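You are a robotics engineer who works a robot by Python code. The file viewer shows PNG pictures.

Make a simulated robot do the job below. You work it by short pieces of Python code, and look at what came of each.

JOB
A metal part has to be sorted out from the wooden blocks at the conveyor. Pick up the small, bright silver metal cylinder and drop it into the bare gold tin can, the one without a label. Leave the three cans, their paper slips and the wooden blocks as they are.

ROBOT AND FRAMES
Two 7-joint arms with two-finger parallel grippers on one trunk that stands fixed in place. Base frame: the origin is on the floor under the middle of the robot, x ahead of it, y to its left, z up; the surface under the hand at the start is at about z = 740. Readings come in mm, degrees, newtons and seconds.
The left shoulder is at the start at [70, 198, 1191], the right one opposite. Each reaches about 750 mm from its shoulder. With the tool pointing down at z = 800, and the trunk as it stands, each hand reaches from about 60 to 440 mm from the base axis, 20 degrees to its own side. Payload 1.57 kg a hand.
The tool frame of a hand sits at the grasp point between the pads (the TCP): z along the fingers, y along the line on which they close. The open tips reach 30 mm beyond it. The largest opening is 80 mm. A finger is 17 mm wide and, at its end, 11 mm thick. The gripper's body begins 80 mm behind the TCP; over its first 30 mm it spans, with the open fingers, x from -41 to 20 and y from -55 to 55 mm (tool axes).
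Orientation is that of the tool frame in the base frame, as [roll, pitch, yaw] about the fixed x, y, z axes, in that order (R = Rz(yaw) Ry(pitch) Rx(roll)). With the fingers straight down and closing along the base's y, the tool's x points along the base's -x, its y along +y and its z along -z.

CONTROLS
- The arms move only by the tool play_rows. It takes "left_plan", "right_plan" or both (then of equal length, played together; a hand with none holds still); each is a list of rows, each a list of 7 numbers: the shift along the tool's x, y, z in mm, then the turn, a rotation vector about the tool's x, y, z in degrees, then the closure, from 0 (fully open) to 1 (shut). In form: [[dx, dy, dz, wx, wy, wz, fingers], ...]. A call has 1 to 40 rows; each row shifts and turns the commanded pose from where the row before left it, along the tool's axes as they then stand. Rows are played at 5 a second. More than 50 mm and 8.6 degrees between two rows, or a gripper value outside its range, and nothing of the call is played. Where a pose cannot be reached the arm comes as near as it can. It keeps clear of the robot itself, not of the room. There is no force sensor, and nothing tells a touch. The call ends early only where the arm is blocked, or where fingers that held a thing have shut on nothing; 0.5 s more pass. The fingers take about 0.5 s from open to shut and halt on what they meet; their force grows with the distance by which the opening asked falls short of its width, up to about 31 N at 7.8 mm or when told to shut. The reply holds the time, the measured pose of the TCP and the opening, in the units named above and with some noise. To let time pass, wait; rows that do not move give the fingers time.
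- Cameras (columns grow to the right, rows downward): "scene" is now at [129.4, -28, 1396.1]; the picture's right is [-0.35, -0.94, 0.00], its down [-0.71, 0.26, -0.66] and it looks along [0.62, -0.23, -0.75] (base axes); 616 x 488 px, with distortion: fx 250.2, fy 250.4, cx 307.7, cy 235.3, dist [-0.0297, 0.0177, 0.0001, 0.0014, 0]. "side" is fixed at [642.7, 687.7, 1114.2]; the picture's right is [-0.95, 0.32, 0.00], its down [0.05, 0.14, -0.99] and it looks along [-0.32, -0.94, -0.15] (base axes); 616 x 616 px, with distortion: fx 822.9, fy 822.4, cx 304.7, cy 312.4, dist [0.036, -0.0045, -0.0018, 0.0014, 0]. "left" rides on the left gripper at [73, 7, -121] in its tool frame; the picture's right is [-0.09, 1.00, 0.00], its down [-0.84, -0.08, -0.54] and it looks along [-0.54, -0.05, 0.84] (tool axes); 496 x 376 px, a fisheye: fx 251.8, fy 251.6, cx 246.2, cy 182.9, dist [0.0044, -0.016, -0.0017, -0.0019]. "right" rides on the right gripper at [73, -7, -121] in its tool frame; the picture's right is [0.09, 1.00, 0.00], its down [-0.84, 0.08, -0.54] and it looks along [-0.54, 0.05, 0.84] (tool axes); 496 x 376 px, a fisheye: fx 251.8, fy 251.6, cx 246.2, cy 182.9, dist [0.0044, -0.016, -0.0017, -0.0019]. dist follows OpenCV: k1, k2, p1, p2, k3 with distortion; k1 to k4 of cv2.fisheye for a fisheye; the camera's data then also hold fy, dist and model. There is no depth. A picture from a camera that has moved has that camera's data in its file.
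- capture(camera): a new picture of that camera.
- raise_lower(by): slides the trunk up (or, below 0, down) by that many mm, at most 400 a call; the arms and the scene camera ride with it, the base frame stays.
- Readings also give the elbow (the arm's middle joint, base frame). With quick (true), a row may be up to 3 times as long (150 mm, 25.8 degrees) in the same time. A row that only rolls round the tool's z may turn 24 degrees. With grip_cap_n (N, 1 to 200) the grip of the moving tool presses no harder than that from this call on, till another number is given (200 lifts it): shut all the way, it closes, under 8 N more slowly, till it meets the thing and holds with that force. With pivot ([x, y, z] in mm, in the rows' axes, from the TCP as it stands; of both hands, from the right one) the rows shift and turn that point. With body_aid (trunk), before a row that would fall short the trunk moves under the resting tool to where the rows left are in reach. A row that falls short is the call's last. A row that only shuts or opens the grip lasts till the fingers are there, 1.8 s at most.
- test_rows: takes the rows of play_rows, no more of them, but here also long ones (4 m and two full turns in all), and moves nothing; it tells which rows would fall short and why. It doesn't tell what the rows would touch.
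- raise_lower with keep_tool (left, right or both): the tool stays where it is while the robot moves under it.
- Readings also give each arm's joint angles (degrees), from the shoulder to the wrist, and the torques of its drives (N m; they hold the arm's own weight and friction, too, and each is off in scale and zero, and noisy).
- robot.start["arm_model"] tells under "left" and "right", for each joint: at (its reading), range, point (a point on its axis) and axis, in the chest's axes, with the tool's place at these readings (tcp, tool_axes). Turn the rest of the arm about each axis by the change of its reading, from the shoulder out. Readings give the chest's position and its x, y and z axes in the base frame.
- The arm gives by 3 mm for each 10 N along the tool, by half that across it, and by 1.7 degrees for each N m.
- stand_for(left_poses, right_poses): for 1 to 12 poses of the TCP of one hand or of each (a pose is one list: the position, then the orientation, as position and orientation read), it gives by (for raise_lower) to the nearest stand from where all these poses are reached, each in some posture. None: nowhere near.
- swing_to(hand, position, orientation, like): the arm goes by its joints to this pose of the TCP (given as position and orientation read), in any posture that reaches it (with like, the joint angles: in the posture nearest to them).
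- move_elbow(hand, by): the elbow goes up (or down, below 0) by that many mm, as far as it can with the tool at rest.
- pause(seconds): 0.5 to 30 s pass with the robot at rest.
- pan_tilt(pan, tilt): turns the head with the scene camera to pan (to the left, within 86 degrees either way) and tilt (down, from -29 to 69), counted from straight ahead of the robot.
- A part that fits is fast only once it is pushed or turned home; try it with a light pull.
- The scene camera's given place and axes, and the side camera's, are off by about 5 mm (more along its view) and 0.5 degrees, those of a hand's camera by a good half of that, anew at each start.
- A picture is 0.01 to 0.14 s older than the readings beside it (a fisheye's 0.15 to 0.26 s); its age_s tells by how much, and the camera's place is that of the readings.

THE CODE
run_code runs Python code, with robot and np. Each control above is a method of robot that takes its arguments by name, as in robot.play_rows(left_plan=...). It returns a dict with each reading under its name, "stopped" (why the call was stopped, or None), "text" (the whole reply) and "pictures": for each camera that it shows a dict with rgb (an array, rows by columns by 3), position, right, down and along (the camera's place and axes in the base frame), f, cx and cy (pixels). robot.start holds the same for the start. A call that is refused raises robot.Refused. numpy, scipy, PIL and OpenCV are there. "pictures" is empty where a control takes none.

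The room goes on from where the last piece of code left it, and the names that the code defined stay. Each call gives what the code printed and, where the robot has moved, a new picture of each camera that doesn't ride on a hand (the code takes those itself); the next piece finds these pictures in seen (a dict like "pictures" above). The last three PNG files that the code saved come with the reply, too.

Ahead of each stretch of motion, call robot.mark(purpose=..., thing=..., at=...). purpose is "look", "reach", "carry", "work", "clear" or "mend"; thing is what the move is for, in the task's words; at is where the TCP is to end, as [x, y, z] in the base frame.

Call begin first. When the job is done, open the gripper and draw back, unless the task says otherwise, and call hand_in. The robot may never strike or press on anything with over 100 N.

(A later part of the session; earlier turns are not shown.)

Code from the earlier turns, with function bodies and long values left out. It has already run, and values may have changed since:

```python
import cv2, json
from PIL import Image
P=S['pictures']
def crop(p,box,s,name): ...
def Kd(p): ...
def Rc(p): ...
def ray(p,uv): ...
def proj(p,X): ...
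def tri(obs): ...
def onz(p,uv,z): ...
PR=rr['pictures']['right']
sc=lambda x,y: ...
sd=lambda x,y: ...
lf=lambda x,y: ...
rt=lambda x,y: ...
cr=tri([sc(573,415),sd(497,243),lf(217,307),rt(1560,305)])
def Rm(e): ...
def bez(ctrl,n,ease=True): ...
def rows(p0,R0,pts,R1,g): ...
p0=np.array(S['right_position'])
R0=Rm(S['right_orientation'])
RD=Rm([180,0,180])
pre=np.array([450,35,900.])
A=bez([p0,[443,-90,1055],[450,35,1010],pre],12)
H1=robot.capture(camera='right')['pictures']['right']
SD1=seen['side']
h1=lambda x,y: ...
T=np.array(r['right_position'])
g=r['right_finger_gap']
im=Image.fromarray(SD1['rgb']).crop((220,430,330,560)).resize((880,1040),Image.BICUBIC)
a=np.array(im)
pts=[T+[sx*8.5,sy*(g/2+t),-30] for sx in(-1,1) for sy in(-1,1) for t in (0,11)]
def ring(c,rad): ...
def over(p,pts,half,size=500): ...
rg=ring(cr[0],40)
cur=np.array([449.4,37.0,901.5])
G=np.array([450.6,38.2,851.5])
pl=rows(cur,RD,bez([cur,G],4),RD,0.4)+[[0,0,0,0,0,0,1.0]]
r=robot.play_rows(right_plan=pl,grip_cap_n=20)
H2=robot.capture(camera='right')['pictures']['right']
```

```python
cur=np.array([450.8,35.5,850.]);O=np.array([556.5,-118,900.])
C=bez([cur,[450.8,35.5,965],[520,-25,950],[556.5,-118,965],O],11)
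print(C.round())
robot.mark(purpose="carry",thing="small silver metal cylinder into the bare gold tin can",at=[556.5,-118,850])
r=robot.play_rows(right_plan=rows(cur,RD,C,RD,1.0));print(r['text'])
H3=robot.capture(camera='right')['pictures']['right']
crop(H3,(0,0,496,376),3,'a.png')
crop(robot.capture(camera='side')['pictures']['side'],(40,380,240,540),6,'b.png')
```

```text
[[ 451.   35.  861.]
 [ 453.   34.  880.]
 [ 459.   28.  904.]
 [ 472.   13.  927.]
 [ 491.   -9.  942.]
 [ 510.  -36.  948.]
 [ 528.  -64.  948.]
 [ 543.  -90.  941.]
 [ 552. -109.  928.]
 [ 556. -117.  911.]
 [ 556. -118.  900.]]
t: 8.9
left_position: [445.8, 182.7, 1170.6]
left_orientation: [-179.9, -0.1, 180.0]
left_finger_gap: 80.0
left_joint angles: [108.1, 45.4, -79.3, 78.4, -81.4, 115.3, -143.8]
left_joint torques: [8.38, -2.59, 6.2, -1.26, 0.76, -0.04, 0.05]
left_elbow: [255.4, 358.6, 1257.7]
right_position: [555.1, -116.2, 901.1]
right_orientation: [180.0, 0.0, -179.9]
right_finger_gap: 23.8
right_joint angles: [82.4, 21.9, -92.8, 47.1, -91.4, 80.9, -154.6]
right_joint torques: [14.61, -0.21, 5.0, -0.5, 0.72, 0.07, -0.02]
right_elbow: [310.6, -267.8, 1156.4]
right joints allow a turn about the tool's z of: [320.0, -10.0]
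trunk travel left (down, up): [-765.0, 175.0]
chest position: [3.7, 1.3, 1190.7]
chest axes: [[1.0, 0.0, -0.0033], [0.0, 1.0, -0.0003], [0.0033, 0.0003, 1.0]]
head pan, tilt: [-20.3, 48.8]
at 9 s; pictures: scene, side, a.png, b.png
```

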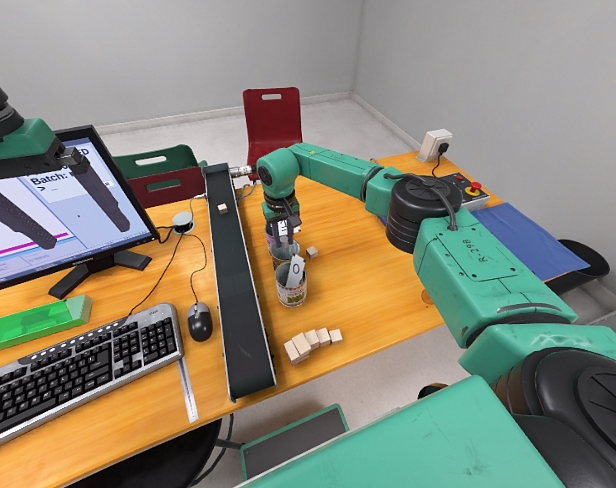

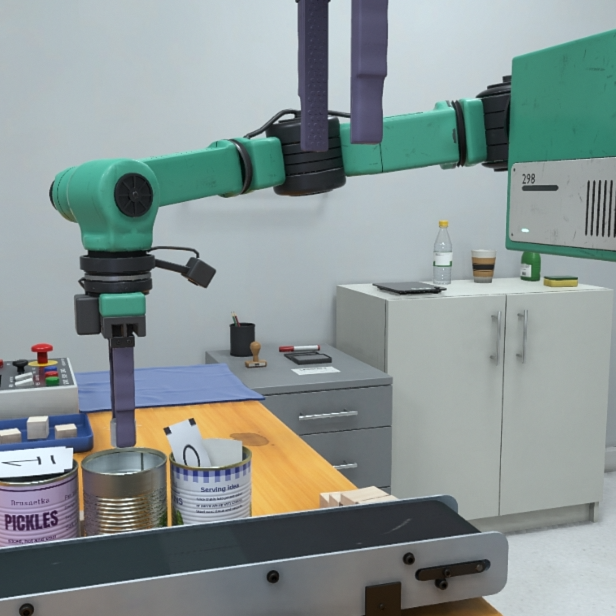

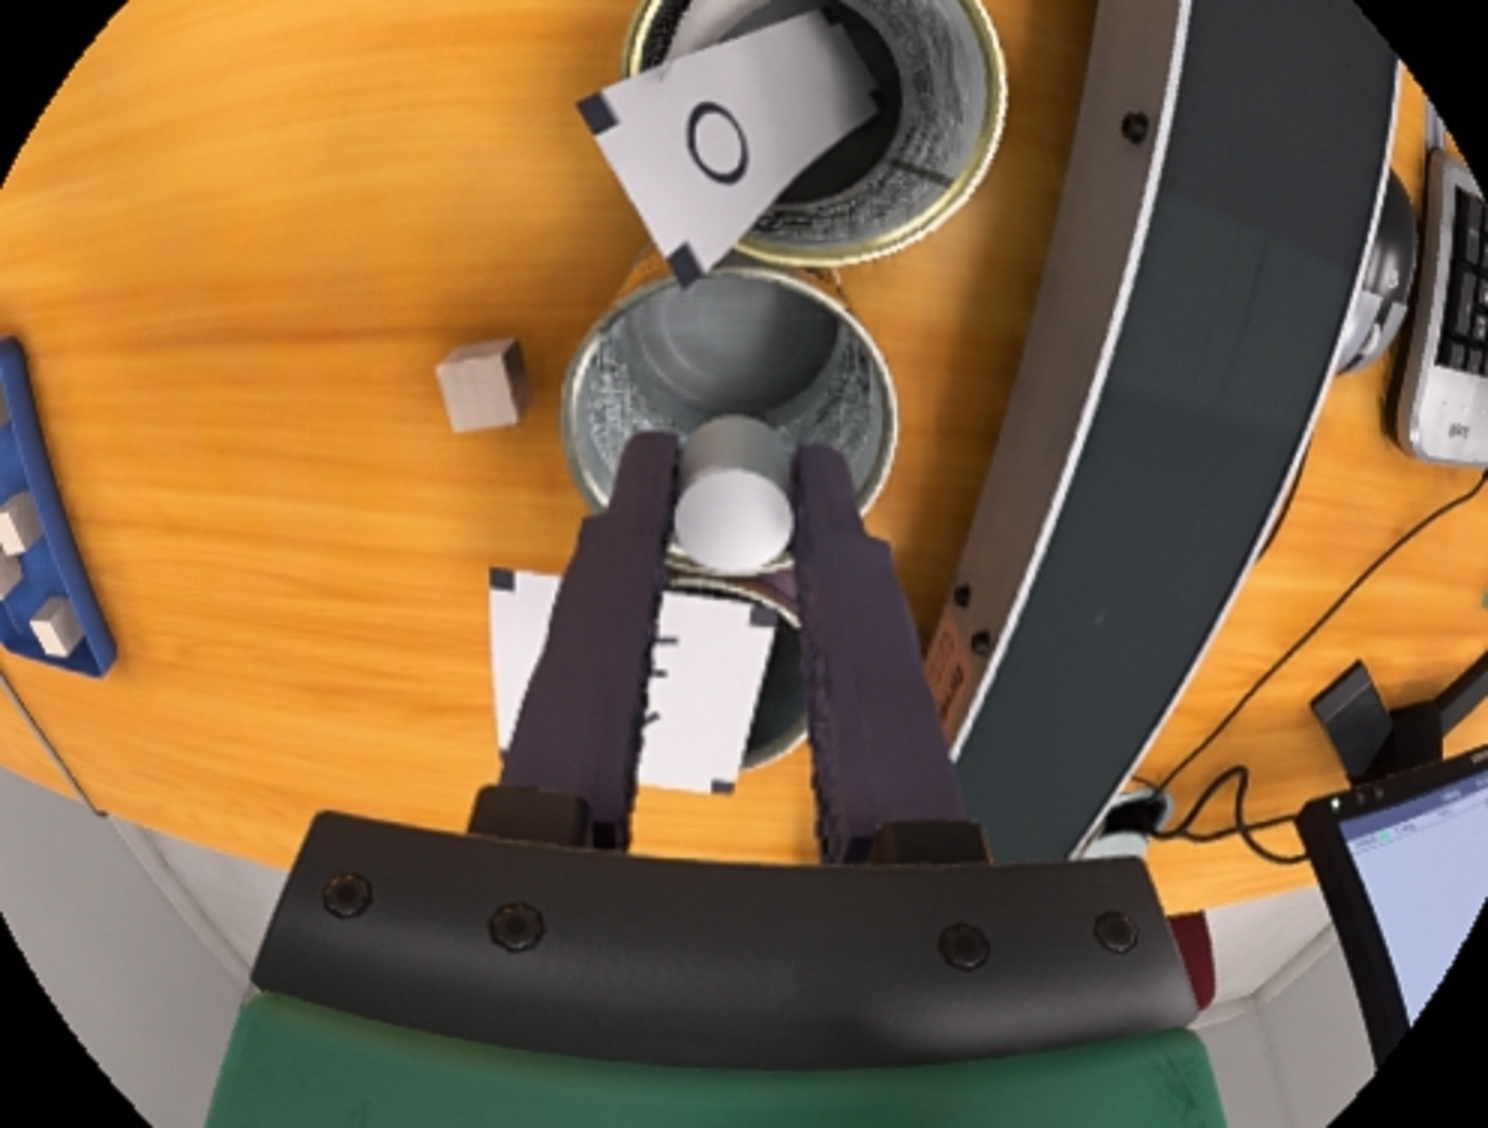

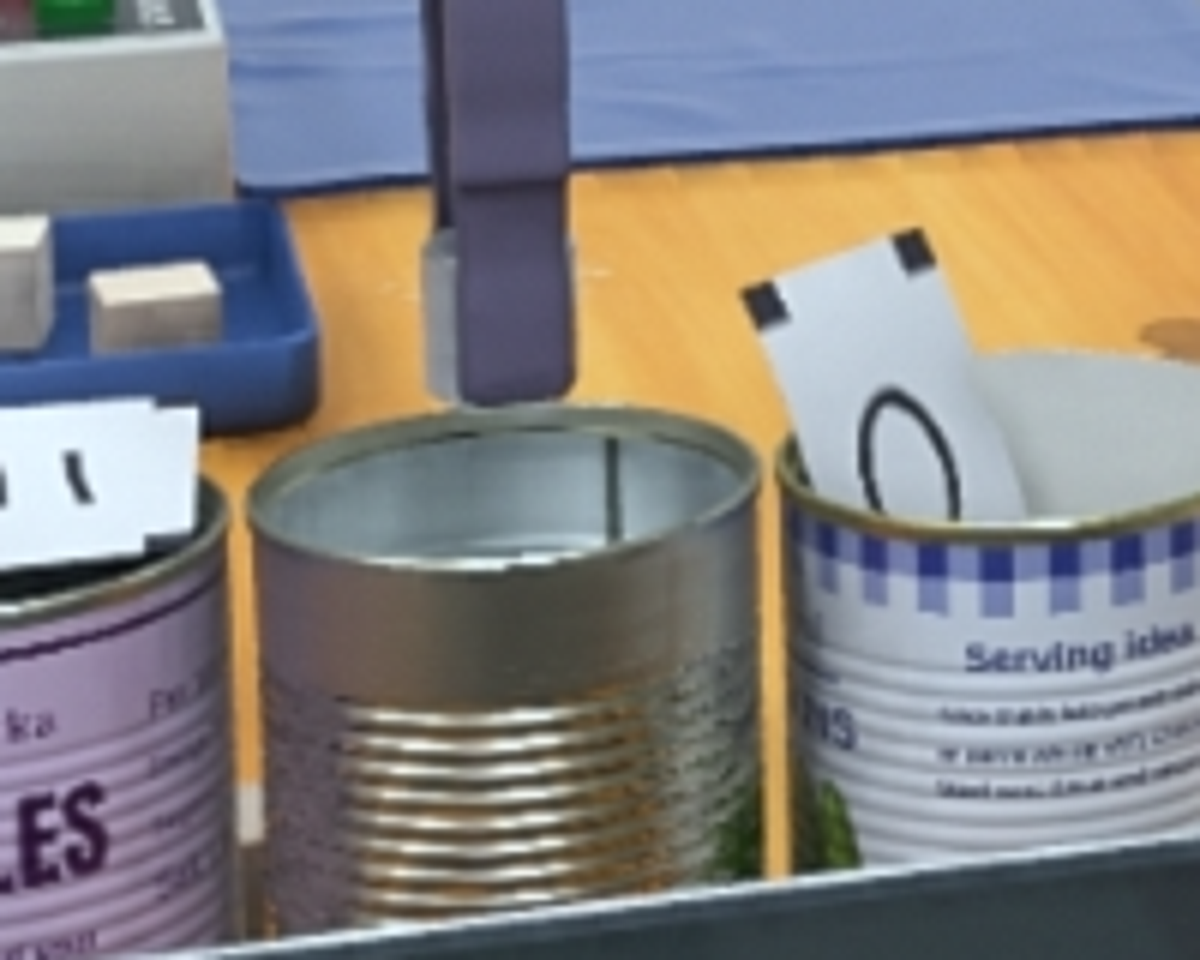

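```python
h3=lambda x,y:(H3,(x/3-.5,y/3-.5))
T=np.array(r['right_position'])
q=np.array([onz(*h3(*u),848)[:2] for u in [(575,410),(603,330),(740,275),(840,315),(885,420),(865,492),(598,497),(745,570)]])
s=np.linalg.lstsq(np.c_[2*q,np.ones(len(q))],(q**2).sum(1),rcond=None)[0];print('inner rim',s[:2],np.sqrt(s[2]+s[:2]@s[:2]))
print('cyl top in hand',onz(*h3(734,519),T[2]-9))
def onx(p,uv,x):
    o,v=ray(p,uv);return (o+v*(x-o[0])/v[0]).round(1)
for a,b in [((630,436),(838,452)),((584,520),(889,545)),((545,655),(922,670))]:
    print(onx(*h3(*a),T[0]-6)-T,onx(*h3(*b),T[0]-6)-T)
```

```text
inner rim [ 559.28304654 -118.55801832] 39.72986061271134
cyl top in hand [ 558.  -117.2  892.1]
[ -6.  -23.8 -24.7] [ -6.   20.2 -25.5]
[ -6.  -27.2  10.5] [-6.  25.1 10.7]
[ -6.  -26.5  45.3] [-6.  24.5 42.9]
at 9 s; pictures: none, as the robot has not moved
```

```python
cur=np.array([555.5,-116.8,901.]);Dp=np.array([556.8,-117.6,822.])
pl=rows(cur,RD,bez([cur,Dp],5),RD,1.0)
print(robot.test_rows(right_plan=pl)['text'])
robot.mark(purpose="carry",thing="small silver metal cylinder into the bare gold tin can",at=Dp.tolist())
r=robot.play_rows(right_plan=pl);print(r['stopped'],r['right_position'],r['right_orientation'],r['right_finger_gap'])
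if r['stopped'] is None and np.linalg.norm(np.array(r['right_position'])-Dp)<5:
    robot.mark(purpose="clear",thing="small silver metal cylinder",at=Dp.tolist())
    r=robot.play_rows(right_plan=[[0,0,0,0,0,0,0.6]]);print(r['text'])
H4=robot.capture(camera='right')['pictures']['right']
crop(H4,(0,0,496,376),3,'a.png')
```

```text
every row is in reach
None [557.8, -117.7, 820.5] [180.0, -0.1, -179.8] 23.8
t: 11.1
left_position: [445.8, 182.8, 1170.6]
left_orientation: [-179.9, -0.1, 180.0]
left_finger_gap: 80.0
left_joint angles: [108.1, 45.4, -79.3, 78.4, -81.4, 115.3, -143.8]
left_joint torques: [9.04, -2.75, 6.39, -1.13, 0.77, -0.04, 0.08]
left_elbow: [255.4, 358.6, 1257.7]
right_position: [558.8, -119.8, 822.2]
right_orientation: [180.0, -0.1, -179.9]
right_finger_gap: 31.8
right_joint angles: [73.8, 15.1, -93.7, 33.5, -92.2, 72.5, -160.9]
right_joint torques: [14.08, 0.27, 3.78, -0.31, 0.65, 0.04, 0.02]
right_elbow: [309.1, -236.8, 1118.9]
right joints allow a turn about the tool's z of: [330.0, -10.0]
trunk travel left (down, up): [-765.0, 175.0]
chest position: [3.6, 1.3, 1190.7]
chest axes: [[1.0, 0.0, -0.0033], [0.0, 1.0, -0.0004], [0.0033, 0.0004, 1.0]]
head pan, tilt: [-20.3, 48.8]
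at 11 s; pictures: scene, side, a.png
```

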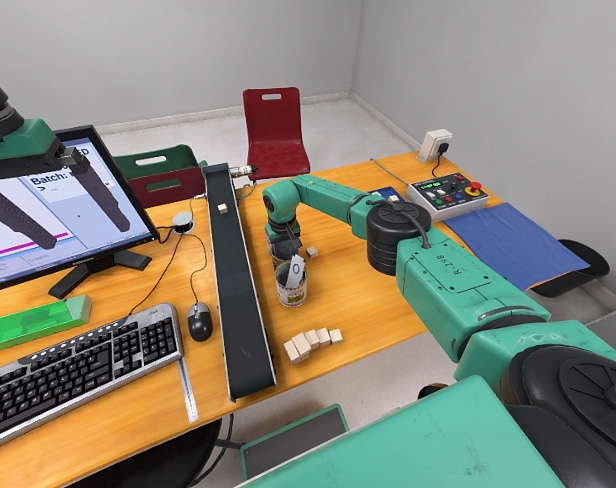

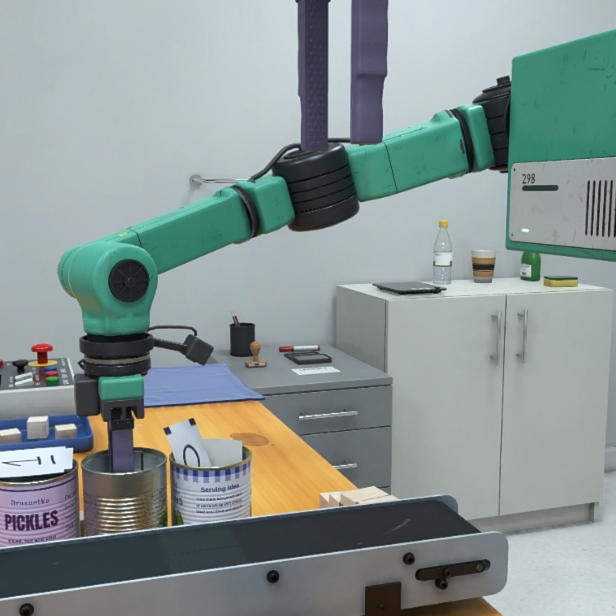

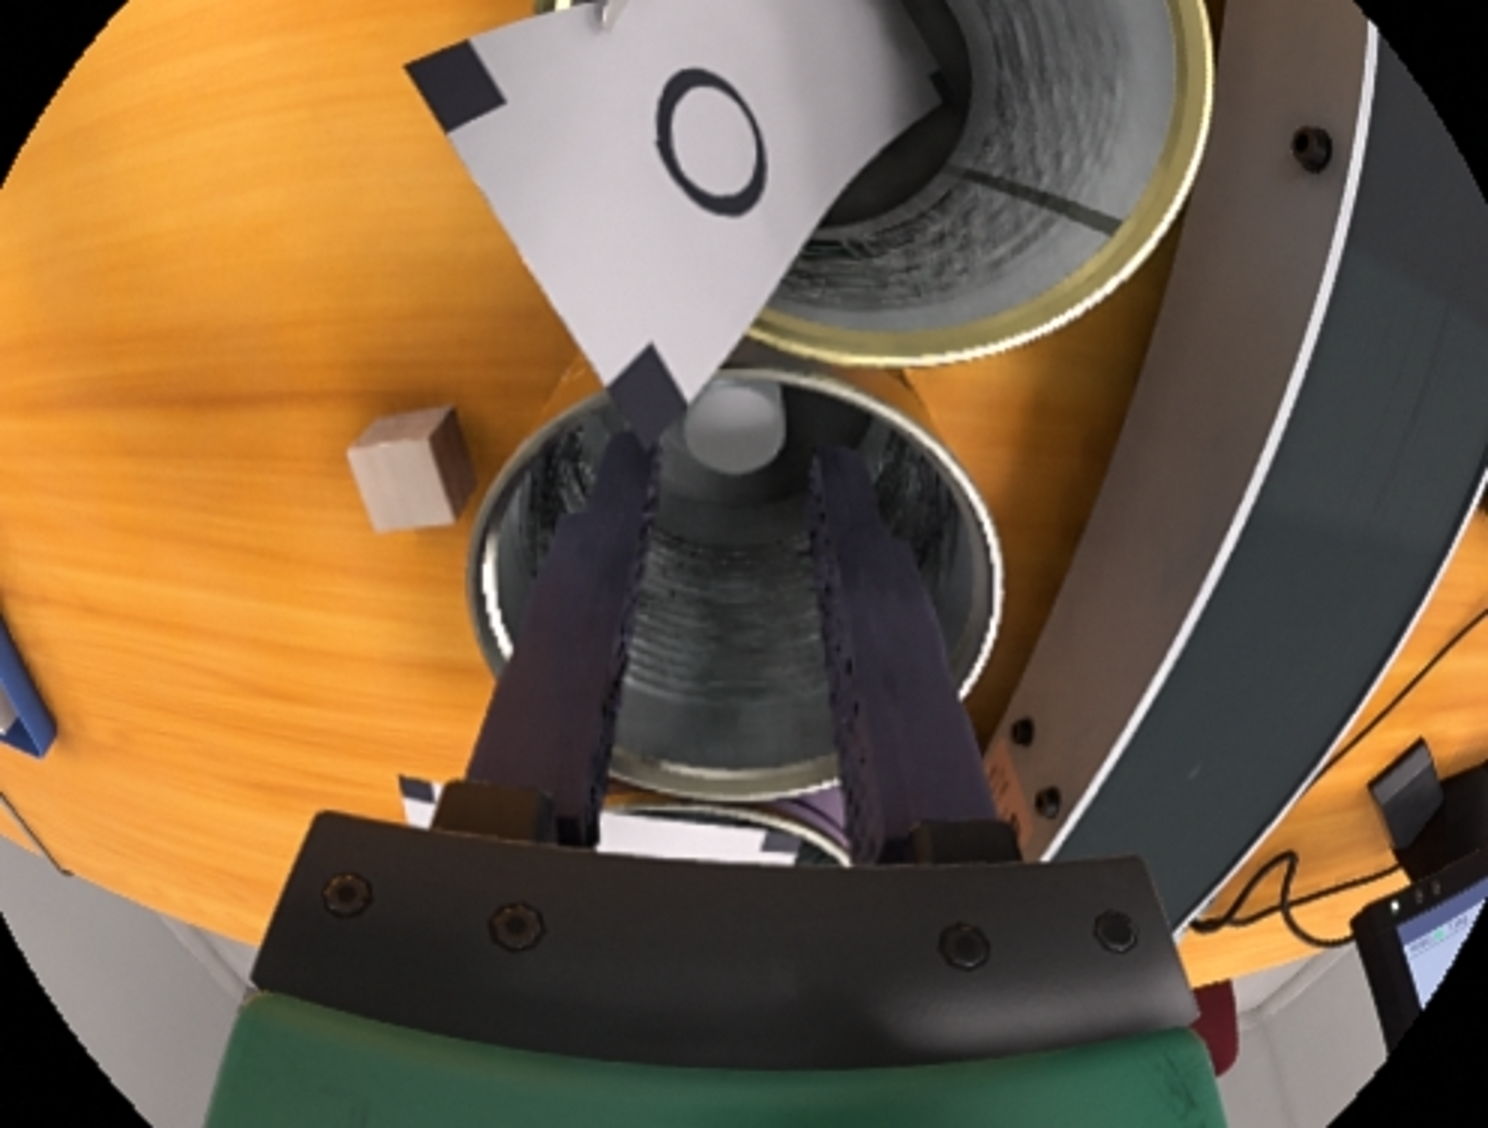

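```python
cur=np.array([558.,-118.8,822.]);E=np.array([558.,-118.8,1030.])
U=bez([cur,E],8)
g=np.interp(U[:,2],[930,1020],[0.6,0.0])
pl=rows(cur,RD,U,RD,g);print(U[:,2].round(),g.round(2))
t=robot.test_rows(right_plan=pl)['text'];print(t)
if 'every row' in t:
    robot.mark(purpose="clear",thing="bare gold tin can",at=E.tolist())
    r=robot.play_rows(right_plan=pl);print(r['text'])
H5=robot.capture(camera='right')['pictures']['right']
crop(H5,(0,0,496,376),3,'a.png')
SD=robot.capture(camera='side')['pictures']['side']
Image.fromarray(np.vstack([P['side']['rgb'][400:570,0:420],SD['rgb'][400:570,0:420]])).resize((1260,1020),Image.BICUBIC).save('b.png')
```

```text
[ 835.  859.  891.  926.  961.  993. 1017. 1030.] [0.6  0.6  0.6  0.6  0.39 0.18 0.02 0.  ]
every row is in reach
t: 13.9
left_position: [445.8, 182.6, 1170.7]
left_orientation: [180.0, -0.1, 180.0]
left_finger_gap: 80.0
left_joint angles: [108.1, 45.4, -79.3, 78.4, -81.4, 115.3, -143.8]
left_joint torques: [8.73, -2.06, 6.47, -1.0, 0.77, -0.04, 0.05]
left_elbow: [255.4, 358.6, 1257.7]
right_position: [556.7, -117.9, 1029.4]
right_orientation: [-179.8, 0.1, -179.9]
right_finger_gap: 78.7
right_joint angles: [95.3, 22.7, -89.0, 48.6, -88.7, 95.4, -154.1]
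right_joint torques: [13.8, -0.11, 4.97, -0.83, 0.65, 0.0, -0.04]
right_elbow: [309.4, -269.8, 1215.5]
right joints allow a turn about the tool's z of: [320.0, -10.0]
trunk travel left (down, up): [-765.0, 175.0]
chest position: [3.6, 1.1, 1190.7]
chest axes: [[1.0, 0.0, -0.0033], [0.0, 1.0, -0.0002], [0.0033, 0.0002, 1.0]]
head pan, tilt: [-20.3, 48.8]
at 14 s; pictures: scene, side, a.png, b.png
```

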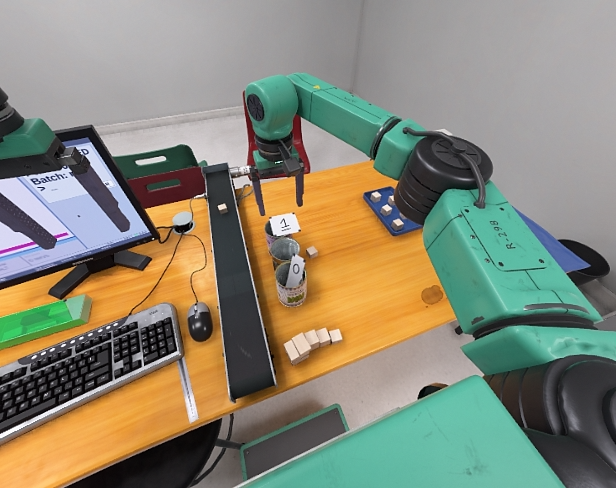

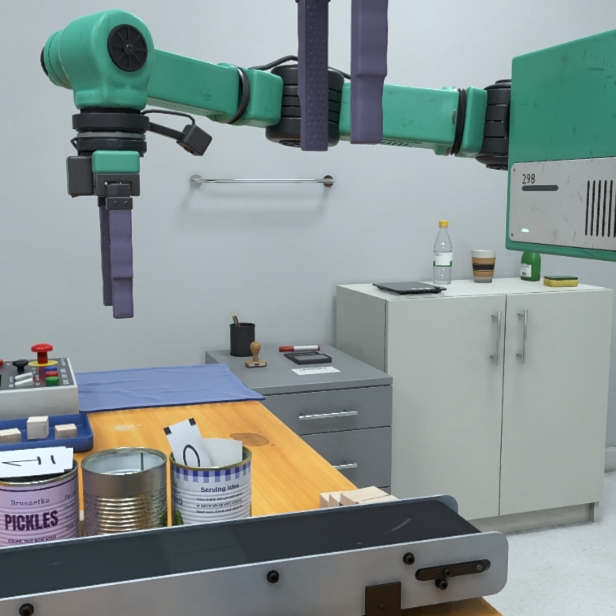

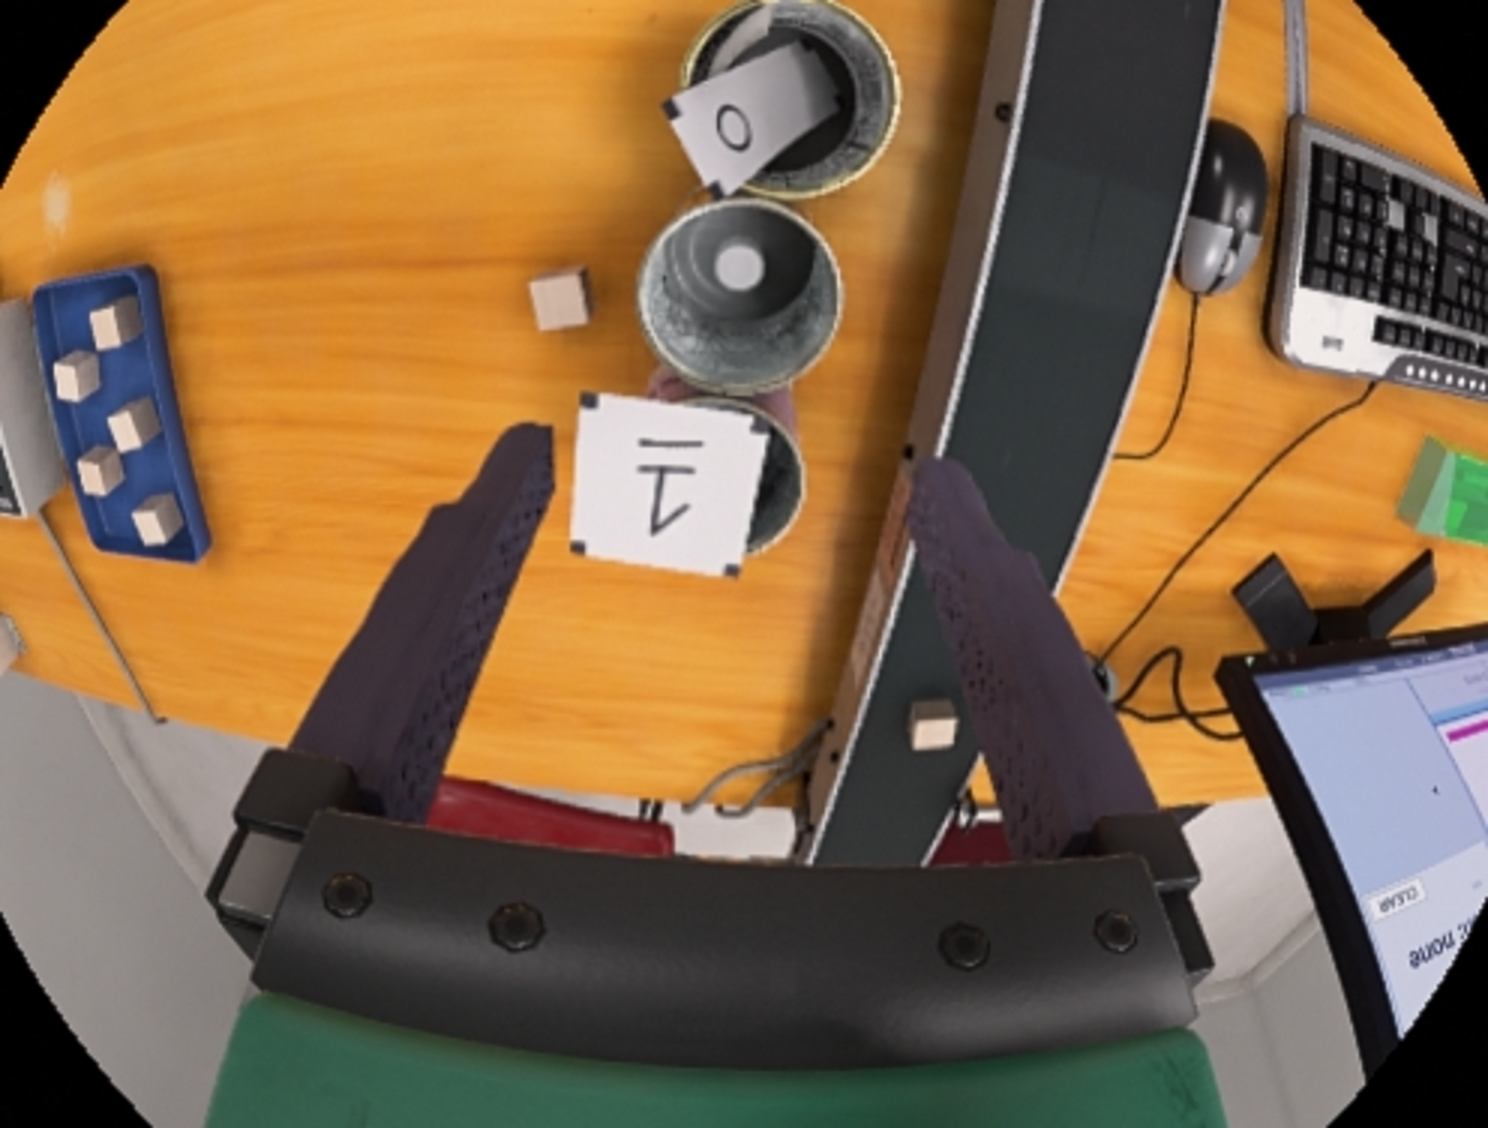

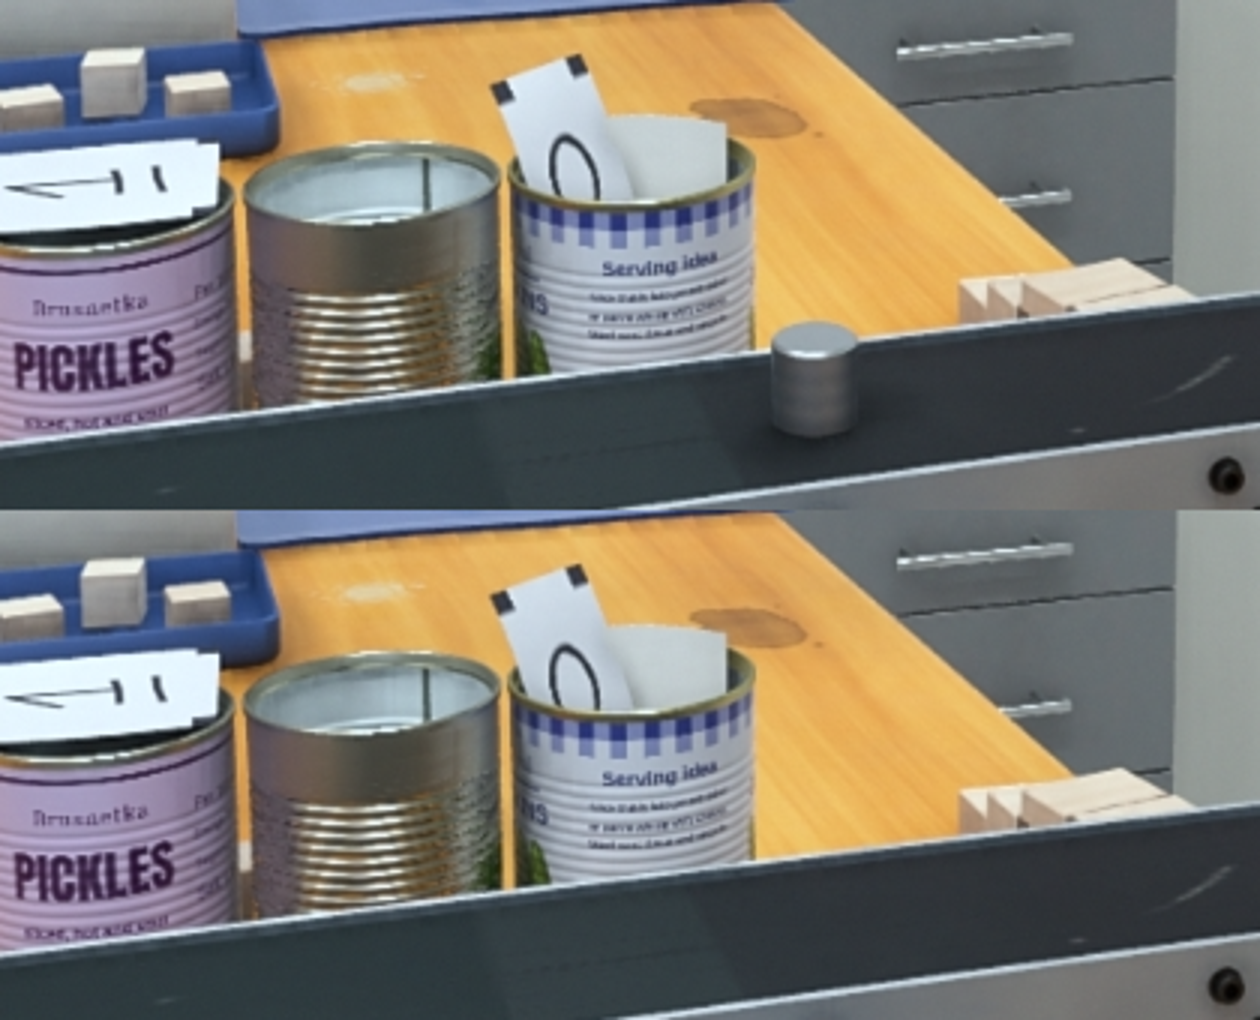

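Request:
hand_in()

```text
Handed in.
```

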